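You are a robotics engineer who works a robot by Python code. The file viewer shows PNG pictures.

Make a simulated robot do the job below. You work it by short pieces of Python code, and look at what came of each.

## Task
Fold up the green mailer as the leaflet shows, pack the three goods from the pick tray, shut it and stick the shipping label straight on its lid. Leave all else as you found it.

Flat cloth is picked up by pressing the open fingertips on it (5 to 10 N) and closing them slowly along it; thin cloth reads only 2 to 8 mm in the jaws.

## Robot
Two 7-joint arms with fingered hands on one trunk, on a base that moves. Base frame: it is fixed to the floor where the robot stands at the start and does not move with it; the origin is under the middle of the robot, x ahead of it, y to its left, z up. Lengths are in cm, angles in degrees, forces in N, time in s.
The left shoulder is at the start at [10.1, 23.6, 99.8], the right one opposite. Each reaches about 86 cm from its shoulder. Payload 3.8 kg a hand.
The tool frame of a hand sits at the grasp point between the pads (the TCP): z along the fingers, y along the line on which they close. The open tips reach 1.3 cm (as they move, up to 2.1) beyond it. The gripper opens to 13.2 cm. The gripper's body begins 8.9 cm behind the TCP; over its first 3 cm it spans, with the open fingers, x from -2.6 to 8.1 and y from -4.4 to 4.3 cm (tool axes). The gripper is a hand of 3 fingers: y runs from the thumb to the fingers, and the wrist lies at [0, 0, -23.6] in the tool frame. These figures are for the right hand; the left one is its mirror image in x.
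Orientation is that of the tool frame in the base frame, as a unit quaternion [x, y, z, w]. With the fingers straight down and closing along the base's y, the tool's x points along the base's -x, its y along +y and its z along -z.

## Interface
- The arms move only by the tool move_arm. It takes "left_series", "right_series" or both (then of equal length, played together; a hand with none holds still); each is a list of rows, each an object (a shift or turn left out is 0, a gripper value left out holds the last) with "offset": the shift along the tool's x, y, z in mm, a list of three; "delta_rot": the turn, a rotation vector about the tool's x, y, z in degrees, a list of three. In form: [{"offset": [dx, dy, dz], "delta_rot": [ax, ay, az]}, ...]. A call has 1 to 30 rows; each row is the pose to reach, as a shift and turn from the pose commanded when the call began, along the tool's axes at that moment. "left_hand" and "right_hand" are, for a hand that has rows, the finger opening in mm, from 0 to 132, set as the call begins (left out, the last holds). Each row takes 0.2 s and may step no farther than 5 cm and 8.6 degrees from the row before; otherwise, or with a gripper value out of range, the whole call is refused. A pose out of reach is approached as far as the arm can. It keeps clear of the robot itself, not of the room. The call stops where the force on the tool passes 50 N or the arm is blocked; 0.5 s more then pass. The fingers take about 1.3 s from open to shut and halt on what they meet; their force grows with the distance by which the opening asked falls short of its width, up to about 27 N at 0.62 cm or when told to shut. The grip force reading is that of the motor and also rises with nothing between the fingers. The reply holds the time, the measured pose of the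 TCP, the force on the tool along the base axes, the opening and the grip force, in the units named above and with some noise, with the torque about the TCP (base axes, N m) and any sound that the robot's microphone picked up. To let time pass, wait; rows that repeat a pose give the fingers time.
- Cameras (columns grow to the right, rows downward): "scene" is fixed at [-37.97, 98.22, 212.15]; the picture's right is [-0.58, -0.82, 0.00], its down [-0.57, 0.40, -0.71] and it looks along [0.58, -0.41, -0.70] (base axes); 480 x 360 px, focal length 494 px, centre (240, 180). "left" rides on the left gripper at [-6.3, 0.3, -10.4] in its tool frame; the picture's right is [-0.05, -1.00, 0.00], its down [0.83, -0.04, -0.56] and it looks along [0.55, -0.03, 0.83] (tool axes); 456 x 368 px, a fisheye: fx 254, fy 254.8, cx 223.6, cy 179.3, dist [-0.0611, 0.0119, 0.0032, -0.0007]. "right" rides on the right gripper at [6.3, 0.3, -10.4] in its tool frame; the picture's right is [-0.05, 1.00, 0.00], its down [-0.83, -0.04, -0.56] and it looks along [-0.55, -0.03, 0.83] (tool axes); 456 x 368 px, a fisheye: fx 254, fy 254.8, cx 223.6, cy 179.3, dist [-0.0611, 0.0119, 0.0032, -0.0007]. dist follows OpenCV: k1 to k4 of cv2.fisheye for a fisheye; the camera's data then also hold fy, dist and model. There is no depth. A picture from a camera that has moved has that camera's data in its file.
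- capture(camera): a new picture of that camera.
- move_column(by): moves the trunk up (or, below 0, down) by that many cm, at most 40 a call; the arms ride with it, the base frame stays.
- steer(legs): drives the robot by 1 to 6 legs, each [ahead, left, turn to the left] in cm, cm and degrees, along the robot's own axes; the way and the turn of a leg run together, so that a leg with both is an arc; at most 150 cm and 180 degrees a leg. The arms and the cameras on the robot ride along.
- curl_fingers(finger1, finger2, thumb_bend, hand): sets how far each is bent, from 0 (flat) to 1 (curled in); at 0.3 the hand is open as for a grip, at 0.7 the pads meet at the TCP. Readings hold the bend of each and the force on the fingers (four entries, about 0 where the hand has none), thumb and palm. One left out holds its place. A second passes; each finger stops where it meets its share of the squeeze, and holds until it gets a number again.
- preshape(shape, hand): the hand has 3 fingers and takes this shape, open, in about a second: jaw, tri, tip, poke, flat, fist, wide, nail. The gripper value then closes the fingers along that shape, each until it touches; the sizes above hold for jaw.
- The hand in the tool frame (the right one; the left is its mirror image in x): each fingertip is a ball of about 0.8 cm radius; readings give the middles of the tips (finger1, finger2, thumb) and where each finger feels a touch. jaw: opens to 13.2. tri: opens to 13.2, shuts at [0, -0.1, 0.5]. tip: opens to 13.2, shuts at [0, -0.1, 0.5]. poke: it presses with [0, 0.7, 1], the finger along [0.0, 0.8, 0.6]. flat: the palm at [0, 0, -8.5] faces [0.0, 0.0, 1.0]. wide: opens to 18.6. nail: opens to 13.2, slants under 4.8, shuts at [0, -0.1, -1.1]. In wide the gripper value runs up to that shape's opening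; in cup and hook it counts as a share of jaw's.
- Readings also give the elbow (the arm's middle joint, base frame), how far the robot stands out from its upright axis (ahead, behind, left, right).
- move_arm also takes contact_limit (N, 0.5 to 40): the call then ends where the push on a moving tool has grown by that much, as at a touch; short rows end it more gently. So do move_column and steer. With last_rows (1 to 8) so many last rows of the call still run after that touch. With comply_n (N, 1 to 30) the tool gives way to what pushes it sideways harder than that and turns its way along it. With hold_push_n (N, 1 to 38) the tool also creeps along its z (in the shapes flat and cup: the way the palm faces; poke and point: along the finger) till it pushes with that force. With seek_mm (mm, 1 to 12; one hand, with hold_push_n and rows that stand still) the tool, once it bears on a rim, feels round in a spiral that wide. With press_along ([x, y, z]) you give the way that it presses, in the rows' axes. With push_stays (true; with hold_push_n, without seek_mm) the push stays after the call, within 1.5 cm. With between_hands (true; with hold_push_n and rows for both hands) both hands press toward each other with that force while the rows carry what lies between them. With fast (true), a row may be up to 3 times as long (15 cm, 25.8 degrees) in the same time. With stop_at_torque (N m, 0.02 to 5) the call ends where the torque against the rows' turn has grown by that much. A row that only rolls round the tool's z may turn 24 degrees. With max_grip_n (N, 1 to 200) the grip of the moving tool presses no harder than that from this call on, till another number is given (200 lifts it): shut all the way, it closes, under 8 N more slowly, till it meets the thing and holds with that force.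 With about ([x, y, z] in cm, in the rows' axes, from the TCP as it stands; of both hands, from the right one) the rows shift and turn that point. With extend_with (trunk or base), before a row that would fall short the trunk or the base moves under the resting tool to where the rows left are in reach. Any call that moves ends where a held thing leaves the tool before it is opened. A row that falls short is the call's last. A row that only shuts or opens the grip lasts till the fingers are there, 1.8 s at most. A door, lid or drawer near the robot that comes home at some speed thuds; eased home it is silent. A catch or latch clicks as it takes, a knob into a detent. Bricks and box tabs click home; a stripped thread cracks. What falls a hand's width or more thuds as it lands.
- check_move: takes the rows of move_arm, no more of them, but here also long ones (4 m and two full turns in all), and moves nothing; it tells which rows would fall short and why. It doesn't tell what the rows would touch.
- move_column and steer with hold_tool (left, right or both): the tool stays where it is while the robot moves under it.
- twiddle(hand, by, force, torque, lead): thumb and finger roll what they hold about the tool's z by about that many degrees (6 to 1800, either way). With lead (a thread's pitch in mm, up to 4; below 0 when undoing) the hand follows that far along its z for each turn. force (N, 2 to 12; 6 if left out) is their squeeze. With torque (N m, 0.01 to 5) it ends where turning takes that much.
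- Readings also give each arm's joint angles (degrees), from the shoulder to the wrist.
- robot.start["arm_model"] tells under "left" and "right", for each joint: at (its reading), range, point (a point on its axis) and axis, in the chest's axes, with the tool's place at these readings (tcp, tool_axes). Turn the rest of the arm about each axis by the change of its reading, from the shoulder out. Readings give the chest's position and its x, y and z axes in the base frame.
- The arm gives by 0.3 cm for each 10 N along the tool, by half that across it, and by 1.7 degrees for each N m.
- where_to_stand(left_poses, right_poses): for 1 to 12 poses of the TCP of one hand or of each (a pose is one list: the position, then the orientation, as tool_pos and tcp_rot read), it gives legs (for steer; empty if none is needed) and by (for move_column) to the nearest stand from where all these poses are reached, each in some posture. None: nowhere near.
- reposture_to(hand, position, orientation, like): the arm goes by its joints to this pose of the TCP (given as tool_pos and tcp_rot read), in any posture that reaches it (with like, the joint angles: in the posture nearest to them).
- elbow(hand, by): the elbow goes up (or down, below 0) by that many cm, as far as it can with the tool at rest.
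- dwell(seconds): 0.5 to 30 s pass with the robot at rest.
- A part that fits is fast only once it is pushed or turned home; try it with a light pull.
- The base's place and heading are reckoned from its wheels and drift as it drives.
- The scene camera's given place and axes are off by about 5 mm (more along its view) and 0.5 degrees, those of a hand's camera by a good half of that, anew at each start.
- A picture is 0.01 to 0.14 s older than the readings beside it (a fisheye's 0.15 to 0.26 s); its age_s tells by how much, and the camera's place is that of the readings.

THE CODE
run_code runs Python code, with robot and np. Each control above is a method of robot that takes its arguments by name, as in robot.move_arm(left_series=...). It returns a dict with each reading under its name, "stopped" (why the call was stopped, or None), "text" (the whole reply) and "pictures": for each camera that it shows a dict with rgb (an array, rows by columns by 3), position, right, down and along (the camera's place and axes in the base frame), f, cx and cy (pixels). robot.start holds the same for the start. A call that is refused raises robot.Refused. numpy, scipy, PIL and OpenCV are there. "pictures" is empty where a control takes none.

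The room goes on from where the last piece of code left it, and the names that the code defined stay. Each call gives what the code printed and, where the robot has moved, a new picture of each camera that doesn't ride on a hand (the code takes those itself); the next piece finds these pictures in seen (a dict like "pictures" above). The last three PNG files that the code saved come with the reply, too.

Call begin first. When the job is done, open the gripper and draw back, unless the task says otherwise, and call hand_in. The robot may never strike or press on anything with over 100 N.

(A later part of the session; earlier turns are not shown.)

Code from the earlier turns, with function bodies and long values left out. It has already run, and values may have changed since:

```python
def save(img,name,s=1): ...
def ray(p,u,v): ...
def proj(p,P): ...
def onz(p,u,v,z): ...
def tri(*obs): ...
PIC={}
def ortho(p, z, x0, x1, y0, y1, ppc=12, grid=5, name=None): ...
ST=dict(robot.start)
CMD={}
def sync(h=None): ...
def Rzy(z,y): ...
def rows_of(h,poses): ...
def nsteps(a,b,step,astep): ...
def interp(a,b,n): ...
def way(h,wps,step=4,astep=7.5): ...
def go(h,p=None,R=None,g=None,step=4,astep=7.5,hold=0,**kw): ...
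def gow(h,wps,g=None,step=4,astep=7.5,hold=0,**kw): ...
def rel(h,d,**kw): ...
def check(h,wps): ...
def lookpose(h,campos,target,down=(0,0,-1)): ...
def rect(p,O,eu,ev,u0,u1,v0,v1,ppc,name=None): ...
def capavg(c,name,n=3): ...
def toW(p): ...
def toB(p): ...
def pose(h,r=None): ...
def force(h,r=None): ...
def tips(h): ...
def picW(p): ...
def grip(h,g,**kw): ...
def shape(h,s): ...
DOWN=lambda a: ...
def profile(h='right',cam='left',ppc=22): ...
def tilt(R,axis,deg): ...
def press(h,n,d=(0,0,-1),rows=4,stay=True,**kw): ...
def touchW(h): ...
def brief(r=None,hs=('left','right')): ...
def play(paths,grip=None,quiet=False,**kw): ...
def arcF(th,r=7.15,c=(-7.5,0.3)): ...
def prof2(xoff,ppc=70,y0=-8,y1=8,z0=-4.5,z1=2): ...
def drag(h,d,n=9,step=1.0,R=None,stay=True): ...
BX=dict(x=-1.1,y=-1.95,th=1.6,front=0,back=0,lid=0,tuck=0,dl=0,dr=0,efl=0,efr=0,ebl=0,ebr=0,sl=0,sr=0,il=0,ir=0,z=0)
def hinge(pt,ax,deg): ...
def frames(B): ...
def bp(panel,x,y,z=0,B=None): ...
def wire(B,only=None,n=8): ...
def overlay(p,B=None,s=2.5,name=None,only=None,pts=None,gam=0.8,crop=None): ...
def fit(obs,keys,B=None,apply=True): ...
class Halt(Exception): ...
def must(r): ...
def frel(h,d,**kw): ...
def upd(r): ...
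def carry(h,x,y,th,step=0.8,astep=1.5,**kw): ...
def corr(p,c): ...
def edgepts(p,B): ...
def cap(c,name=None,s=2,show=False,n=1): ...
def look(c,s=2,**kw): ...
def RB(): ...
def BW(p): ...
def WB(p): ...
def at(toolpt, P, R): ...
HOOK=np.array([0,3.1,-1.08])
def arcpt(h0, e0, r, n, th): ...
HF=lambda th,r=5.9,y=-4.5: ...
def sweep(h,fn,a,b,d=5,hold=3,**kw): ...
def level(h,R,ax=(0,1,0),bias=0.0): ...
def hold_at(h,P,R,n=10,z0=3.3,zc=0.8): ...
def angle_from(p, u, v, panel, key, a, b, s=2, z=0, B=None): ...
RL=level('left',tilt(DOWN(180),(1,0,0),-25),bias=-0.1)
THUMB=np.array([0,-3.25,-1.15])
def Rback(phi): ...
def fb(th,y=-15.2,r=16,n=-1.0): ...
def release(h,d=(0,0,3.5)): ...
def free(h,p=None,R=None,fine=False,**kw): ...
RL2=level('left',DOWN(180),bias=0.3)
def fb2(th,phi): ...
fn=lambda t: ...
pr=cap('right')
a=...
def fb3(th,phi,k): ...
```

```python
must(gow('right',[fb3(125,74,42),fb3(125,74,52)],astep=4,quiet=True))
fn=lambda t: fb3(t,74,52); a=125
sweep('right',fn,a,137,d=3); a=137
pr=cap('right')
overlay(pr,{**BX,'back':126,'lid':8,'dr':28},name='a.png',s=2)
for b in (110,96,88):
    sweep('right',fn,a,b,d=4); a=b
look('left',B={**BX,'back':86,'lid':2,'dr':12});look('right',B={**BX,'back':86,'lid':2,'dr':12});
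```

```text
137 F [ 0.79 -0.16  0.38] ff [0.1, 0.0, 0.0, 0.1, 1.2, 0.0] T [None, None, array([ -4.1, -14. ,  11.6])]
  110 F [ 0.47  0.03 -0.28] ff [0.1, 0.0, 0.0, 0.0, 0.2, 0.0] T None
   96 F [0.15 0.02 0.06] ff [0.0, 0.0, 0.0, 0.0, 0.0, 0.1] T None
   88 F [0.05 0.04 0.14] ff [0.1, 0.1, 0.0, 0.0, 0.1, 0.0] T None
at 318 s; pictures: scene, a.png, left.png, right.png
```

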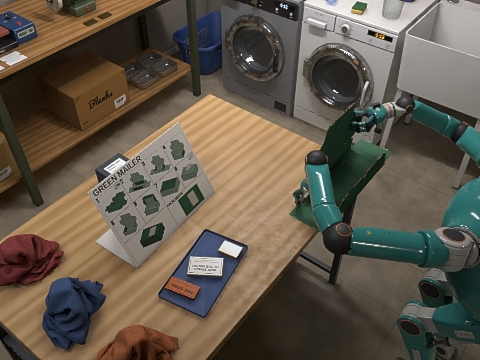

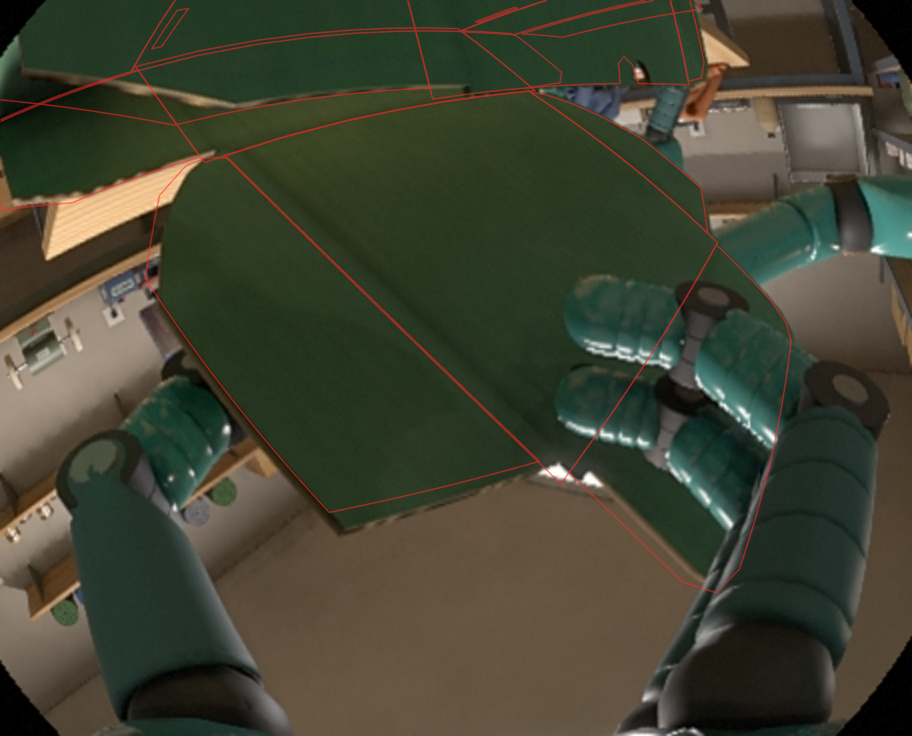

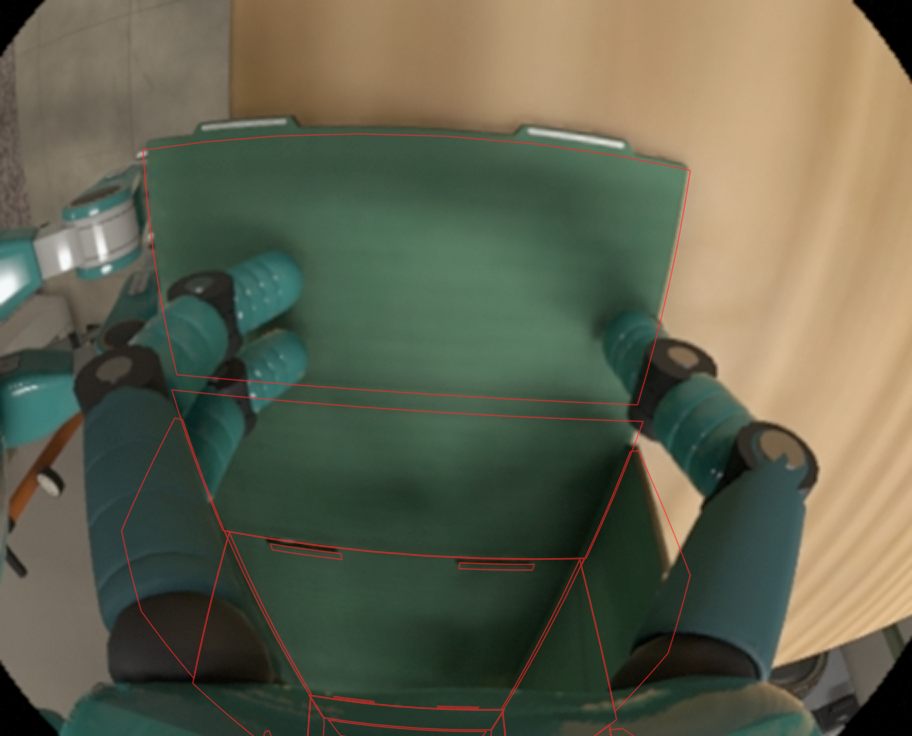

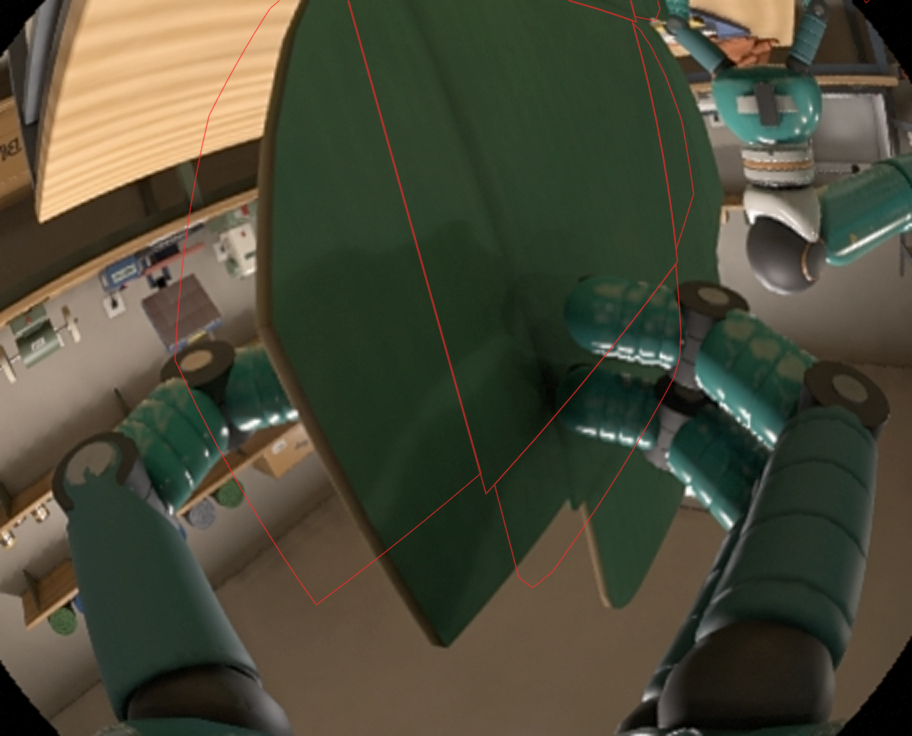

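```python
B={**BX,'back':92,'lid':3,'dr':15}
fit([(PIC['right'],2,[(('dr',27,-17),(447,646)),(('dr',21.7,-17),(272,327)),(('lid',29.9,-10.4),(575,510))]),(PIC['left'],2,[(('ebl',13.2,18.35),(662,570))])],['back','lid','dr'],B)
overlay(PIC['right'],B,name='a.png',s=2);overlay(PIC['left'],B,name='b.png',s=2);
```

```text
{'back': 91.27, 'lid': 4.49, 'dr': 21.74} res px [ 3.9  8.7 -2.9  2.9 -5.7  1.6  5.5  3.3]
at 318 s; pictures: a.png, b.png
```

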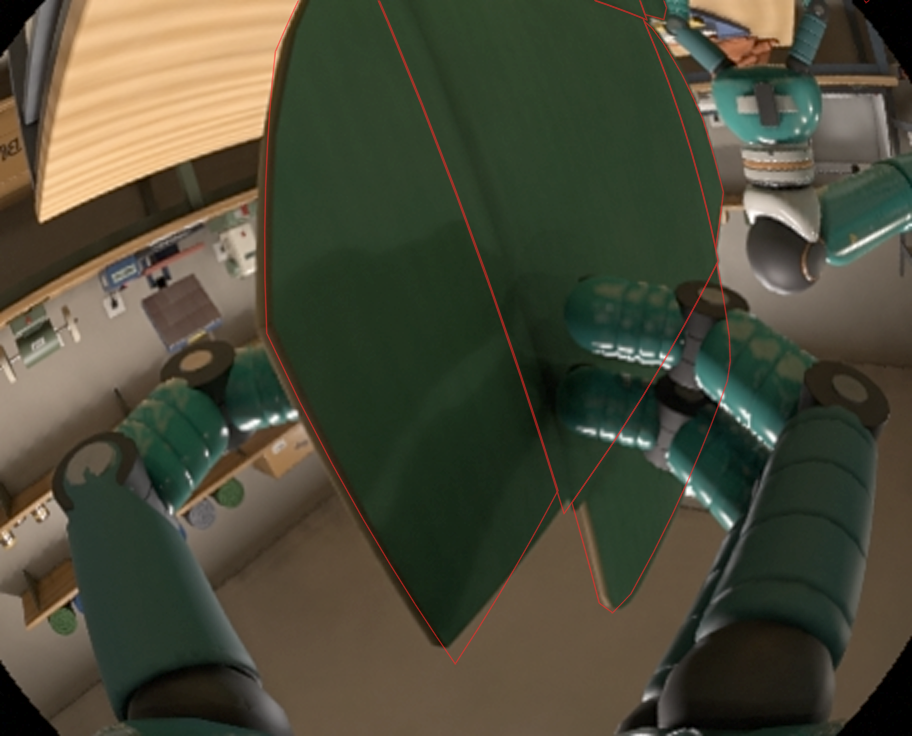

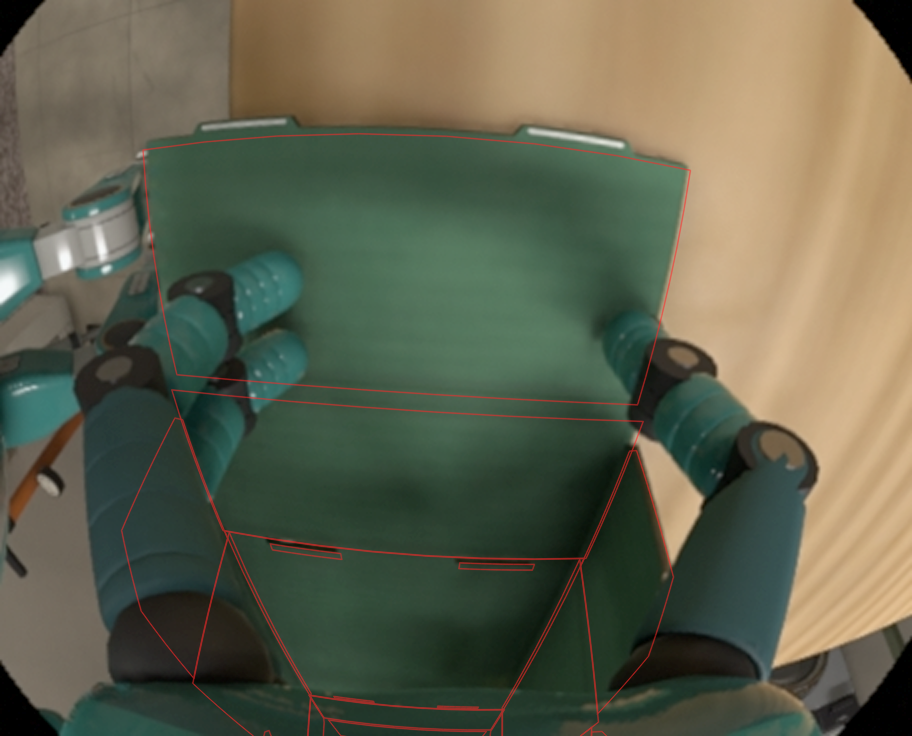

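```python
def fb4(th,phi,k=52,y=-15.3): return at(HOOK,arcpt((7.62,y,0.18),(1,0,0),16.3,1.2,th),tilt(tilt(DOWN(90),(1,0,0),k),(0,1,0),-phi))
check('right',[fb4(104,76),fb4(70,66),fb4(45,48)])
must(go('right',*fb4(104,76),step=1.5,quiet=True))
fn=lambda t: fb4(t,np.interp(t,[45,70,104],[48,66,76])); a=104
for b in (85,70,58,48):
    sweep('right',fn,a,b,d=3); a=b
pl=cap('left');overlay(pl,{**BX,'back':60},name='a.png',s=2)
sweep('right',fn,a,100,d=4); a=100
look('left',B={**BX,'back':84,'lid':2,'dr':5});look('right',B={**BX,'back':84,'lid':2,'dr':5});
```

```text
every row is in reach
right fingertips at the last pose, as now bent (base frame): [[70.7, -21.7, 91.5], [72.4, -21.2, 93.2], [76.3, -24.2, 89.0]]
   85 F [-0.01 -0.05 -0.02] ff [0.0, 0.2, 0.1, 0.1, 0.0, 0.0] T None
   70 F [ 0.17 -0.12  0.27] ff [0.2, 0.2, 0.0, 0.0, 0.0, 0.0] T None
   58 F [-0.03 -0.24  0.34] ff [0.4, 0.0, 0.1, 0.0, 0.0, 0.0] T [array([ 15. , -15.4,  12.9]), None, None]
   48 F [-0.07 -0.34  0.15] ff [0.3, 0.0, 0.0, 0.1, 0.0, 0.1] T None
  100 F [-0.27  0.4   0.04] ff [0.1, 0.1, 0.0, 0.0, 0.1, 0.0] T None
at 330 s; pictures: scene, a.png, left.png, right.png
```

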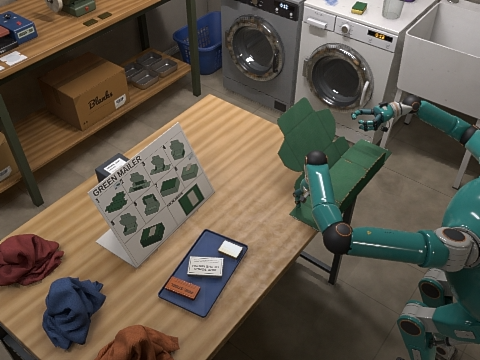

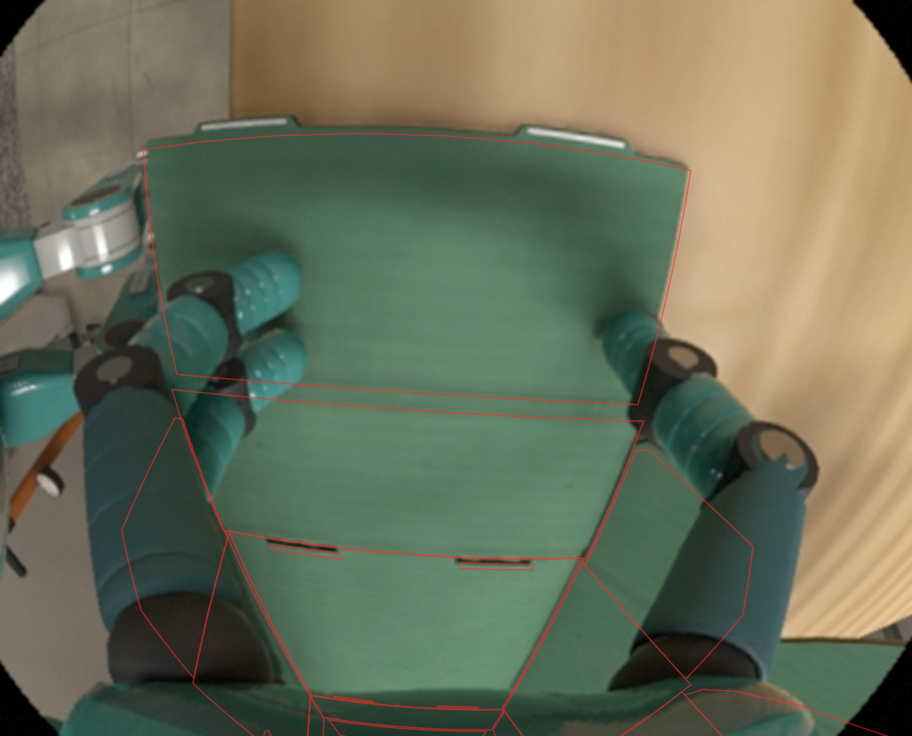

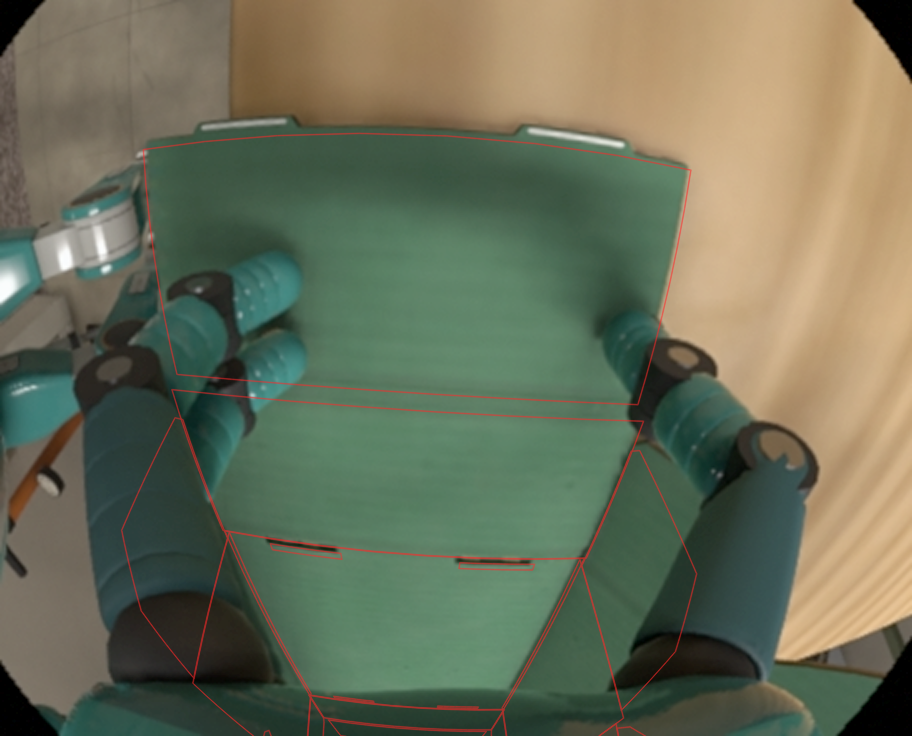

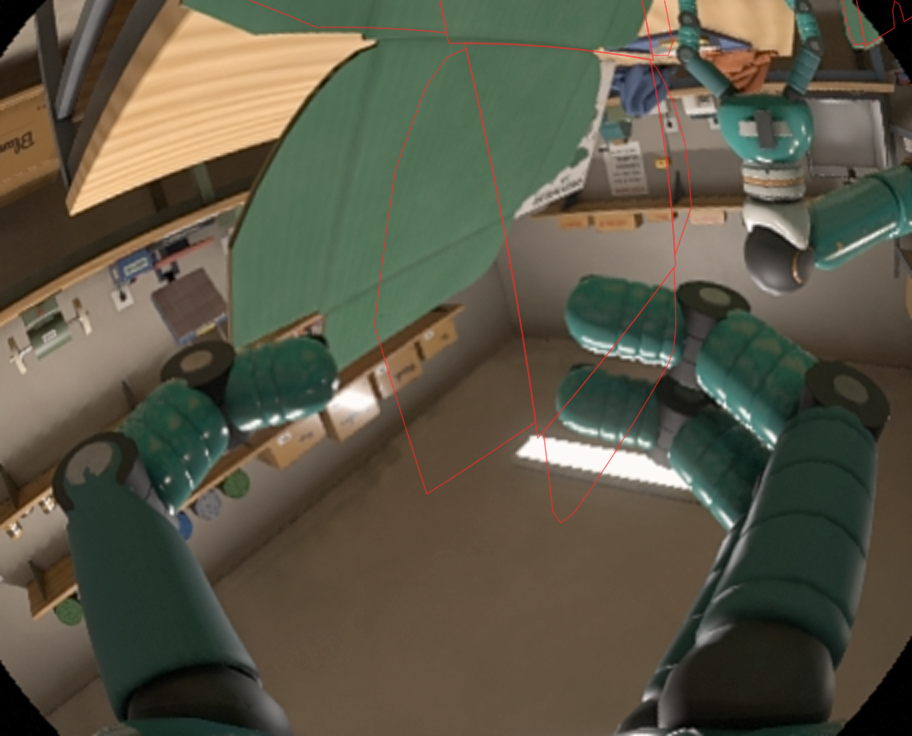

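```python
B={**BX,'back':55,'lid':0,'dr':10}
fit([(PIC['right'],2,[(('dr',21.7,-17),(235,250)),(('lid',29.9,-10.4),(324,314)),(('lid',15.3,-10.4),(376,43)),(('lid',15.3,10.4),(598,52))])],['back','lid','dr'],B)
overlay(PIC['right'],B,name='a.png',s=2);
```

```text
{'back': 53.77, 'lid': -3.98, 'dr': 11.75} res px [-3.9  6.1 -2.6  2.6 -1.1  2.3 -1.4  0.1]
at 330 s; pictures: a.png
```

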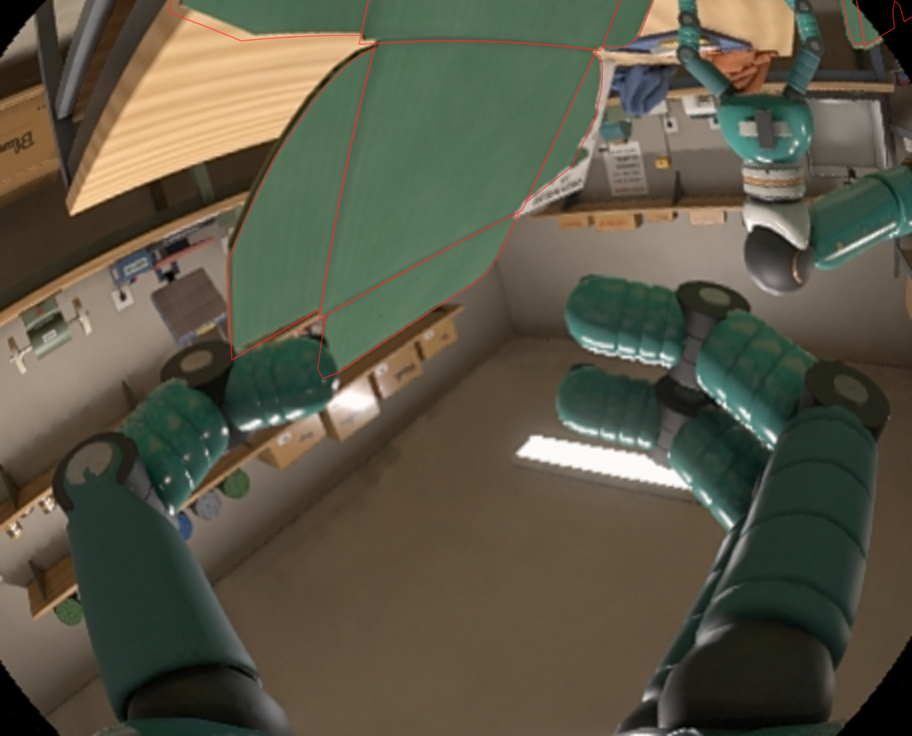

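```python
def fb5(th,y=-14.4): 
    return at(THUMB,arcpt((7.62,y,0.18),(1,0,0),16.5,-1.0,th),tilt(tilt(DOWN(90),(1,0,0),np.interp(th,[80,120],[34,50])),(0,1,0),-np.interp(th,[45,100],[48,74])))
free('right',*fb5(85,-20.5))
free('right',*fb5(65,-20.0)); free('right',*fb5(47,-19.5))
print([WB(t) for t in tips('right')])
must(go('right',*fb5(47),step=1.2,quiet=True)); fn=fb5; a=47
for b in (70,100,120,129):
    sweep('right',fn,a,b,d=3); a=b
pr=cap('right'); overlay(pr,{**BX,'back':121,'lid':4,'dr':20},name='a.png',s=2)
for b in (105,92,82):
    sweep('right',fn,a,b,d=4); a=b
look('left',B={**BX,'back':86,'lid':0,'dr':12});look('right',B={**BX,'back':86,'lid':0,'dr':12});
```

```text
[array([ 16.13, -14.24,  12.77]), array([ 17.79, -14.25,  14.46]), array([ 19.6 , -19.74,  11.28])]
   70 F [-0.02  0.14 -0.21] ff [0.0, 0.0, 0.0, 0.1, 0.2, 0.1] T None
  100 F [ 0.36 -0.05  0.17] ff [0.1, 0.1, 0.1, 0.1, 0.6, 0.0] T [None, None, array([  5. , -14.3,  16.4])]
  120 F [ 0.7   0.02 -0.32] ff [0.0, 0.0, 0.0, 0.0, 0.8, 0.0] T [None, None, array([ -0.2, -14.2,  14.5])]
  129 F [ 0.82 -0.05  0.29] ff [0.0, 0.1, 0.0, 0.0, 1.2, 0.1] T [None, None, array([ -2.2, -14.3,  13. ])]
  105 F [0.54 0.07 0.15] ff [0.1, 0.0, 0.0, 0.1, 0.2, 0.1] T [None, None, array([  3.7, -14.1,  16.1])]
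   92 F [0.44 0.   0.07] ff [0.0, 0.0, 0.0, 0.0, 0.1, 0.0] T None
   82 F [ 0.27 -0.3  -0.22] ff [0.0, 0.0, 0.0, 0.0, 0.0, 0.1] T None
at 348 s; pictures: scene, a.png, left.png, right.png
```

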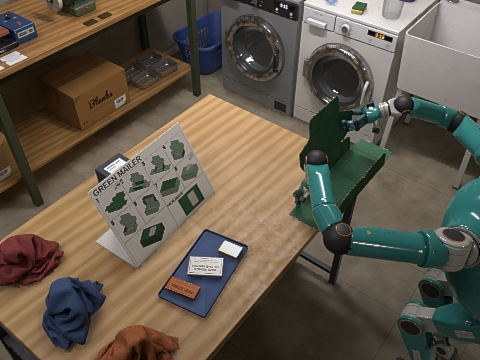

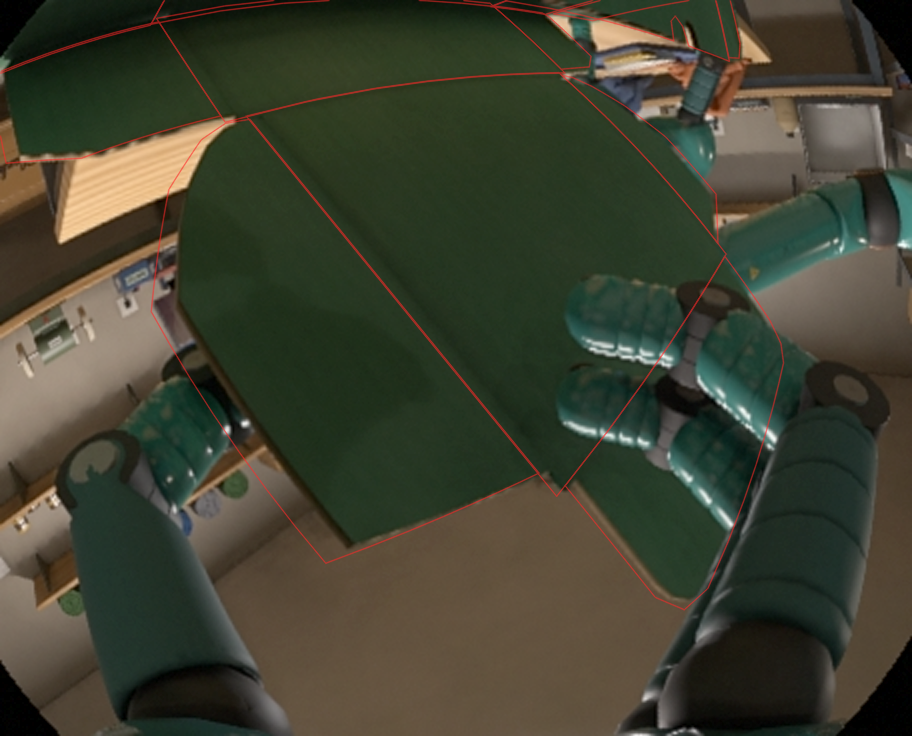

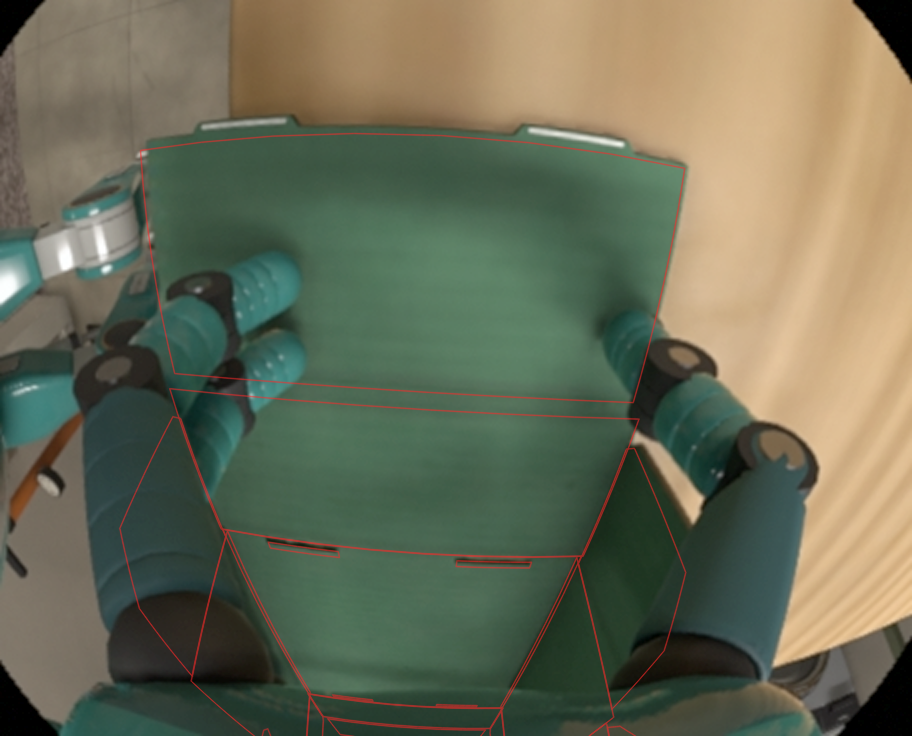

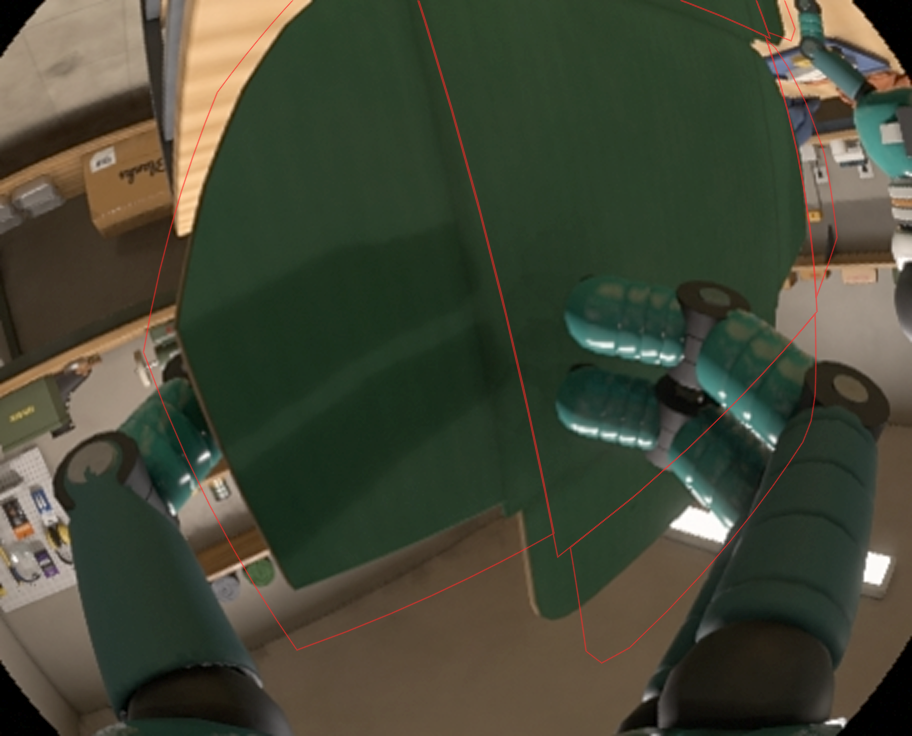

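```python
free('right',*fb5(80,-21),step=2)
release('left',(0,0,4))
PLs=lookpose('left',BW((-4,31,24)),BW((1,0,8)),down=(0,0,1))
PRs=lookpose('right',BW((-4,-31,24)),BW((1,0,8)),down=(0,0,1))
print(WB(PLs[0]),PLs[1].as_matrix()[:,2],WB(PRs[0]))
free('left',*PLs,g=132,hold=2)
shape('right','jaw')
free('right',*at((0,0,0),(2,-27,19),CMD['right'][1]))
free('right',*PRs,g=132,hold=2)
BX.update(back=80,lid=0,dr=20,front=92)
look('left');look('right');
```

```text
[-2.31 20.55 18.01] [ 0.09 -0.48 -0.87] [ -2.34 -20.53  18.04]
at 357 s; pictures: scene, left.png, right.png
```

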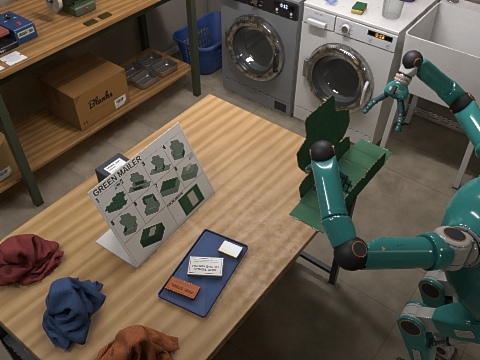

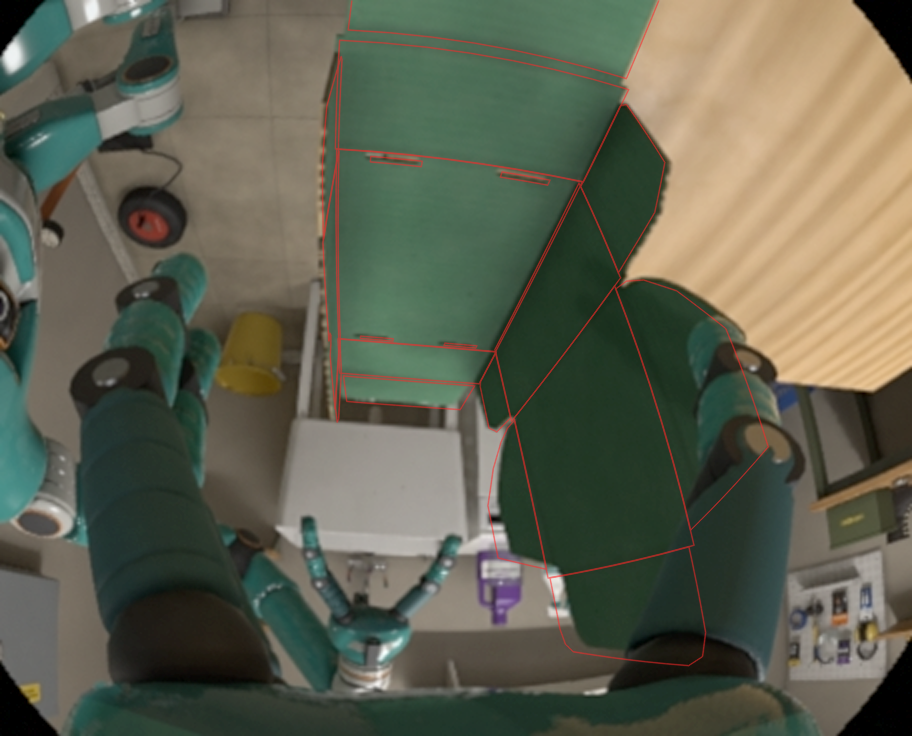

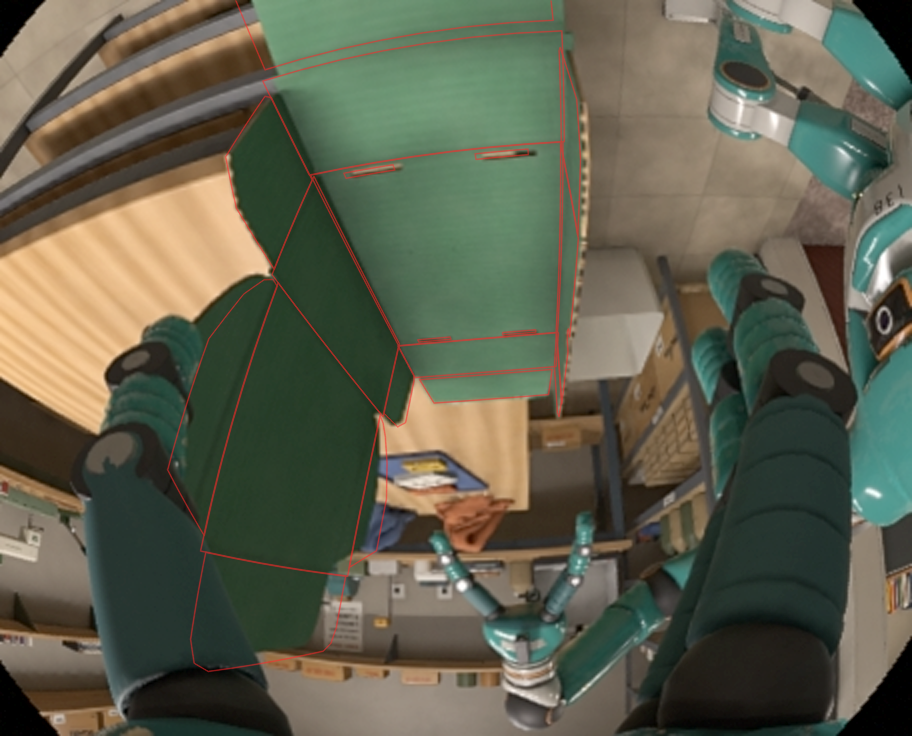

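```python
BX.update(back=79,lid=-3,dr=15,sr=-4)
free('left',*at((0,0,0),(1.2,10,13),RL),g=42)
free('left',*at((0,0,0),(1.5,4,9),RL),hold=1)
RL=level('left',tilt(DOWN(180),(1,0,0),-25),bias=0.05)
hold_at('left',(1.5,4),RL,14,z0=3.4)
RP=tilt(DOWN(90),(1,0,0),15)
free('right',*at((0,0,0),(-3,-12,13),RP),g=0,hold=3)
print(ST['right_fingertips'])
free('right',*at((0,0,0),(-4,-6,10),RP))
free('right',*at((0,0,0),(-4,-6,6.3),RP),step=1.5,hold=1)
print([WB(t) for t in tips('right')])
look('right');
```

```text
L p [-12.9  -12.64   2.01] z [-0.08 -0.43 -0.9 ] y [-1.   -0.01  0.09] F [ 0.6  1.  10.7] w 4.16 ff [1.0, 0.1, 12.2, 0.0] T [array([-16.01, -11.88,   0.36]), None, array([ -9.89, -12.73,   0.27])]
[[1.16, 2.33, 0.61], [-1.22, 1.88, 0.57], [0.1, -2.78, 0.36]]
[array([-5.05, -5.99,  6.08]), array([-2.62, -5.99,  6.11]), array([-3.71, -6.22,  6.21])]
at 370 s; pictures: scene, right.png
```

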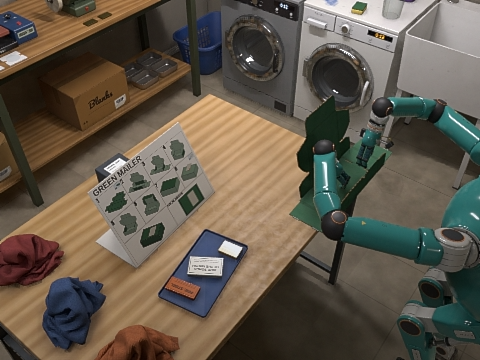

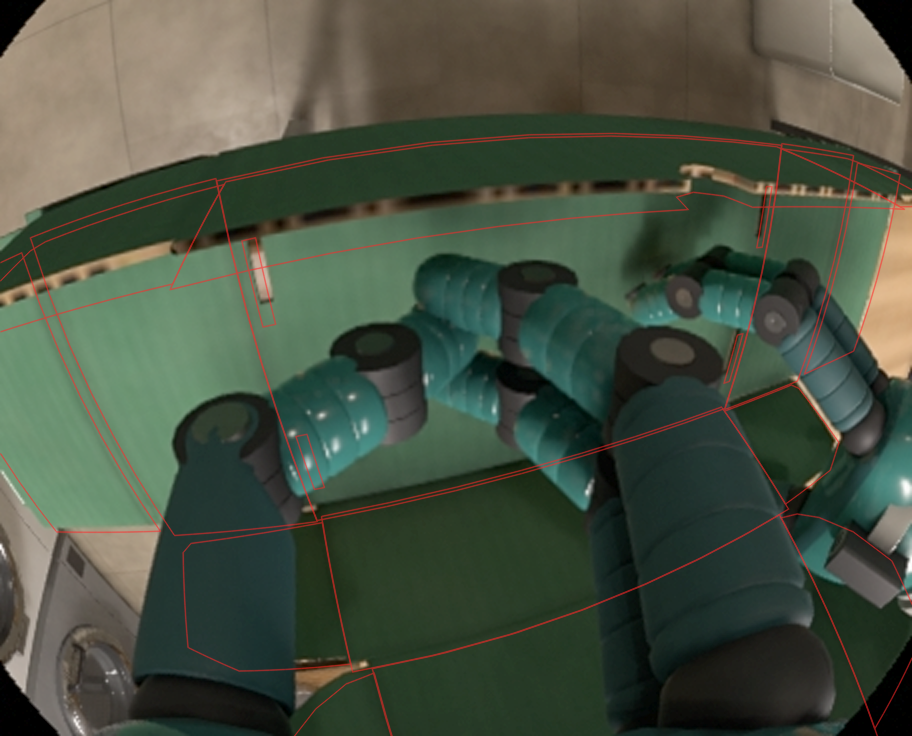

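```python
p0=CMD['right'][0].copy()
must(go('right',p0+[-3.1,0,0],step=0.7,hold=2))
must(go('right',p0+[0.5,0,0],step=1.5,hold=1,quiet=True))
free('right',p0+[0.5,-2,6],hold=2)
look('right');look('left');
```

```text
R p [-21.49 -22.6    6.32] z [-0.    0.26 -0.96] y [-0.01  0.96  0.26] F [ 0.8 -0.2  0.1] w 0.0 ff [0.1, 0.1, 0.0, 0.1] T None
at 374 s; pictures: scene, right.png, left.png
```

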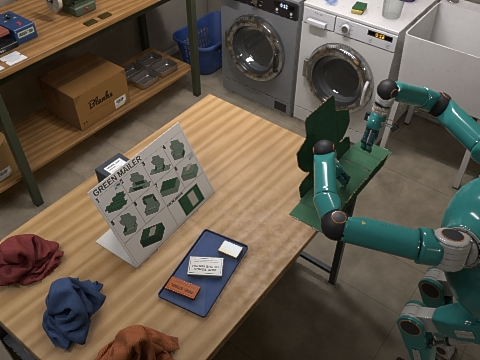

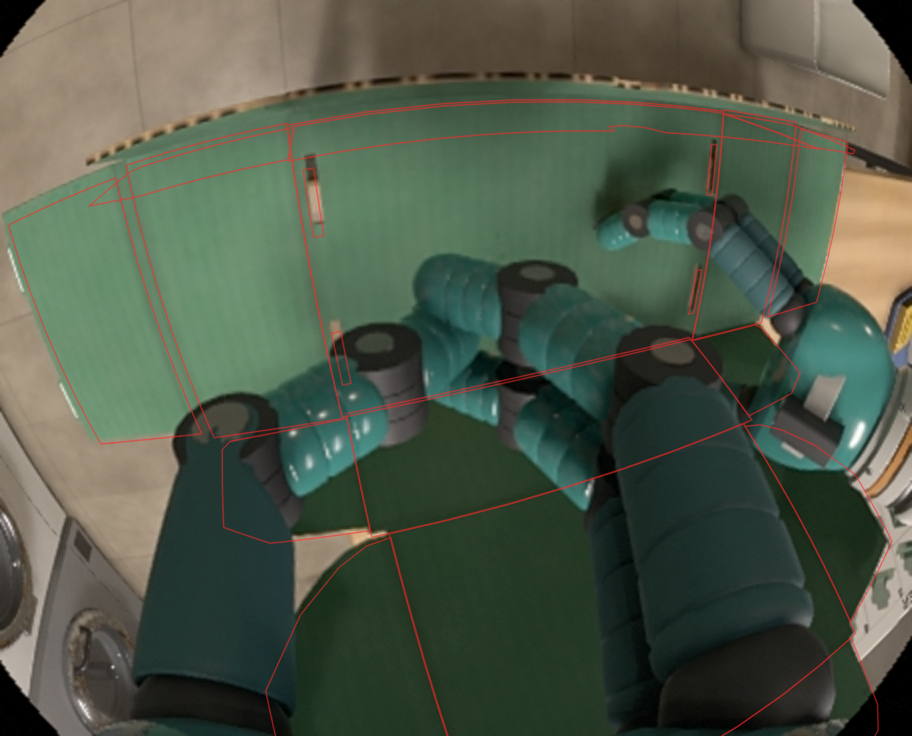

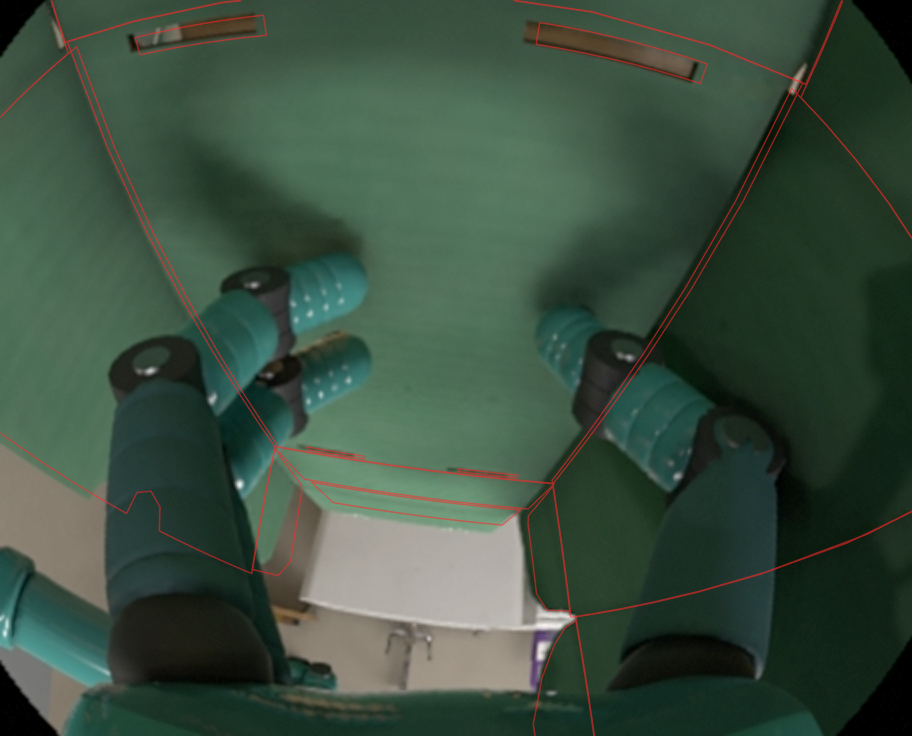

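```python
fit([(PIC['left'],2,[(('base',-4,10.82),(194,33)),(('base',4,10.82),(612,50)),(('base',-4,-10.82),(326,452)),(('base',4,-10.82),(481,471))]),(PIC['right'],2,[(('base',-4,-10.82),(315,189)),(('base',-4,10.82),(712,165)),(('base',4,10.82),(695,288))])],['x','y','th'])
print(angle_from(PIC['right'],456,82,'front','front',(-14.97,-11),(-14.97,0)))
def tipy(g): return g/20+0.8
def tipz(g): return float(np.interp(g,[0,125,135,146,160,170,186],[.45,.45,.38,0.02,-.35,-.74,-1.3]))
def earpose(s,eps,beta=33,zt=3.6,r=5.4,xc=0.25,half=7.85):
    e=np.radians(eps); x=half-r*np.sin(e)+1.0*np.cos(e); y=11.2+r*np.cos(e)+1.0*np.sin(e)
    g=(x-0.8)*20
    R=tilt(DOWN(180),(1,0,0),-s*(90-beta))
    return at((0,0,tipz(g)),(xc,s*y,zt),R),g
for e in (-10,0,45,90,130): print(e,WB(earpose(-1,e)[0][0]),earpose(-1,e)[1])
P=earpose(-1,-5)[0]
check('right',[at((0,0,0),(-2,-24,14),DOWN(150)),(P[0]+[0,-5,3],P[1]),P,earpose(-1,90)[0],earpose(-1,130)[0]]);
```

```text
{'x': -14.76, 'y': -16.51, 'th': -0.08} res px [-2.9 -0.1  1.6  0.4 -0.  -0.6 -1.4  0.6 -0.9  1.6  0.3  0.9 -0.1  0.7]
[(82.5, 0.3)]
-10 [  0.25 -15.45   3.02] 179.4501582482726
0 [  0.25 -16.27   3.39] 160.99999999999997
45 [  0.25 -16.1    3.85] 78.77460325558383
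90 [  0.25 -12.58   3.85] 32.999999999999986
130 [ 0.25 -8.87  3.85] 45.41144794941957
every row is in reach
right fingertips at the last pose, as now bent (base frame): [[52.0, -21.1, 82.6], [51.7, -19.9, 84.6], [52.1, -20.6, 83.7]]
at 374 s; pictures: scene
```

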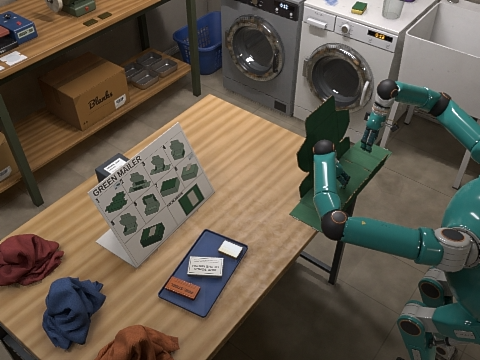

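```python
BX['front']=82.5
EP=lambda s,e,**k: earpose(s,e,xc=0.1,half=8.1,**k)
shape('right','wide')
R=EP(-1,0)[0][1]
free('right',*at((0,0,0),(-2,-24,14),DOWN(150)),g=186)
free('right',*at((0,0,-1.3),(0.1,-22.5,6),RB().inv()*R),hold=1)
free('right',*at((0,0,-1.3),(0.1,-20.5,3.6),RB().inv()*R),fine=True)
look('right');
must(go('right',*at((0,0,-1.3),(0.1,-16.4,3.6),RB().inv()*R),step=1,hold=1))
print([WB(t) for t in tips('right')])
overlay(cap('right'),name='a.png',s=2);
```

```text
R p [-14.6  -32.17   3.01] z [ 0.01  0.84 -0.54] y [-1.    0.01  0.  ] F [-0.8 -5.4  1. ] w 18.61 ff [0.0, 0.7, 4.0, 0.0] T [None, array([-22.03, -34.78,   5.94]), array([ -6.15, -34.86,   5.24])]
[array([-10.11, -17.32,   2.85]), array([-10.08, -16.06,   4.8 ]), array([ 10.41, -17.07,   3.83])]
at 382 s; pictures: scene, right.png, a.png
```

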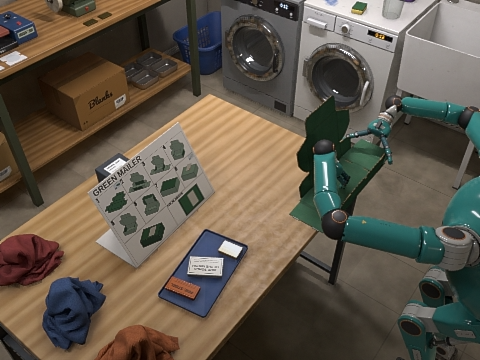

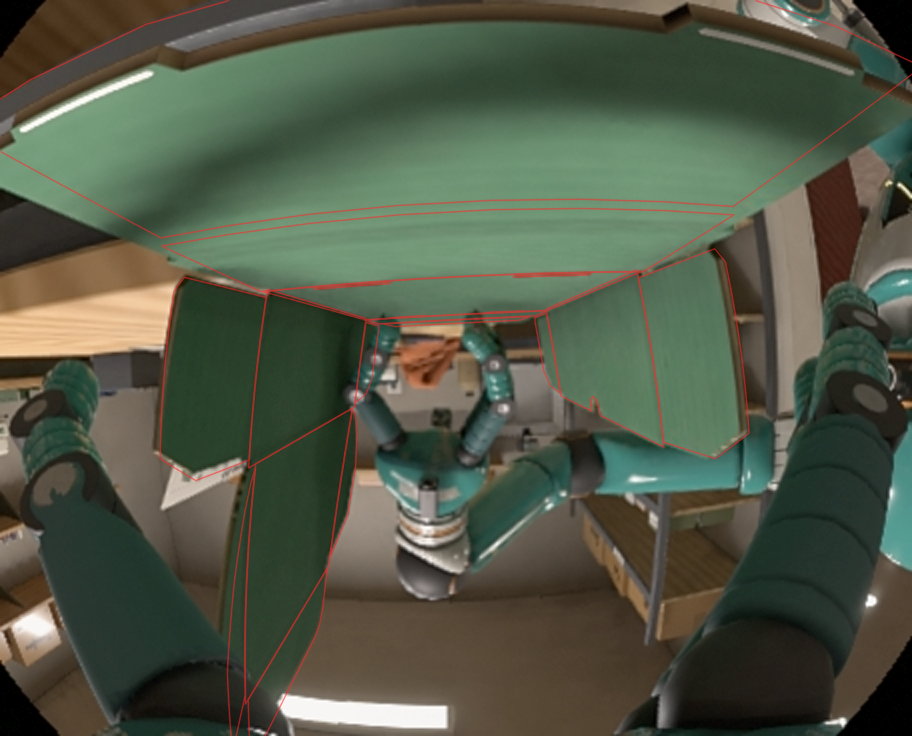

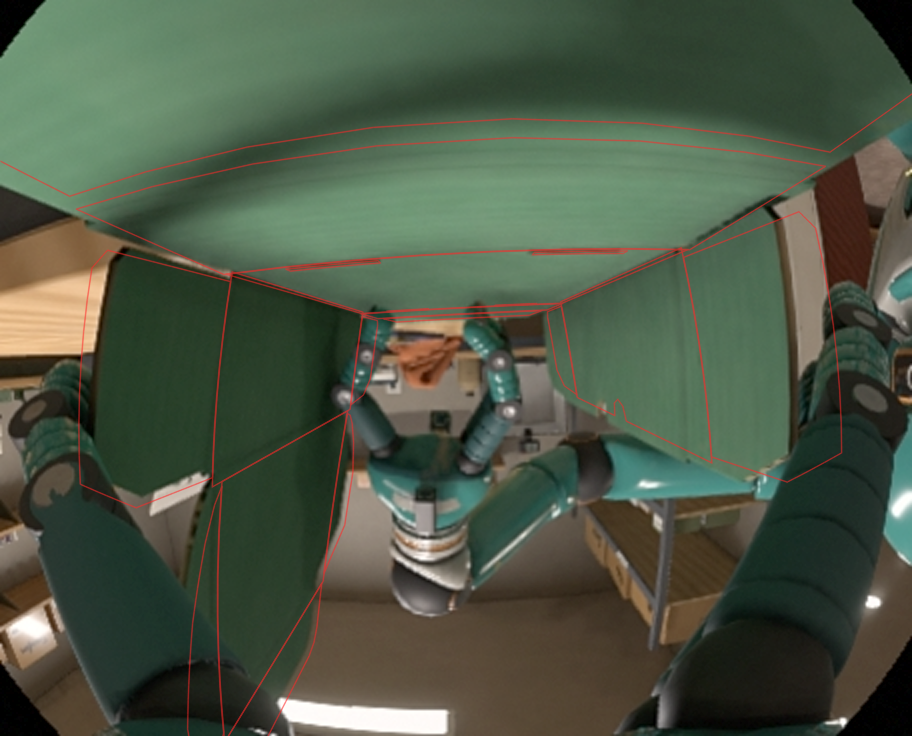

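```python
must(go('right',*at((0,0,-1.3),(0.1,-17.8,3.7),RB().inv()*R),step=1,hold=2))
def earstep(h,s,e,r,n=3,**k):
    P,g=EP(s,e,r=r,**k); g=float(np.clip(g,0,186))
    ps=interp(CMD[h],P,n)
    res=play({h:ps+[ps[-1]]*2},{h:g},quiet=True); t=touchW(h)
    print('%4.0f g%4.0f w%5.1f'%(e,g,res[h+'_width']),'F',force(h).round(1),'ff',res[h+'_finger forces'],[None if x is None else WB(x).round(1) for x in t] if t else None)
    return res
for e,r in ((3,6.3),(12,6.2),(24,6.0),(36,5.8),(48,5.6)):
    res=earstep('right',-1,e,r,zt=3.7)
    if res['stopped'] and 'held' not in res['stopped']: break
look('right',B={**BX,'efr':48,'ebr':48});
```

```text
R p [-14.64 -33.22   3.29] z [-0.    0.84 -0.54] y [-1. -0.  0.] F [ 0.  -0.2 -0.1] w 18.61 ff [0.1, 0.0, 0.0, 0.0] T None
   3 g 159 w 13.0 F [ 0.5 -1.6  0.9] ff [0.3, 0.5, 0.2, 0.0, 0.9, 0.1] [array([ -5.7, -17.3,   2.2]), array([ -5.9, -15.9,   4.1]), array([  6.1, -16.4,   3.4])]
  12 g 140 w 13.0 F [-0.1  0.6 -0.3] ff [0.4, 0.0, 0.1, 0.0, 0.5, 0.1] [array([ -6.2, -17.6,   2.8]), None, array([  6.7, -17.6,   4.5])]
  24 g 115 w  6.6 F [-1.9 -0.8 -0. ] ff [0.0, 1.6, 0.0, 0.0, 0.6, 0.1] [None, array([ -3.8, -16.1,   4.8]), array([  3.8, -16.4,   3.9])]
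  36 g  94 w  9.7 F [-0.3 -0.9 -0.2] ff [0.0, 0.9, 0.0, 0.0, 0.7, 0.0] [None, array([ -5. , -15.7,   4.7]), array([  5.4, -16.2,   3.9])]
R p [-14.85 -33.     3.92] z [-0.01  0.84 -0.54] y [-1.   -0.01 -0.  ] F [-0.6 -0.2  0.1] w 7.92 ff [0.2, 0.1, 0.0, 0.0] T [array([-18.8 , -32.82,   2.6 ]), None, None]
  ** stopped in row 4 (right hand) the held thing left the tool; the commanded pose is now the measured one
STOPPED: stopped in row 4 (right hand): the held thing left the tool; the commanded pose is now the measured one
  48 g  76 w  7.9 F [-0.6 -0.2  0.1] ff [0.2, 0.1, 0.1, 0.0, 0.0, 0.0] [array([ -4. , -16.3,   2.6]), None, None]
at 391 s; pictures: scene, right.png
```

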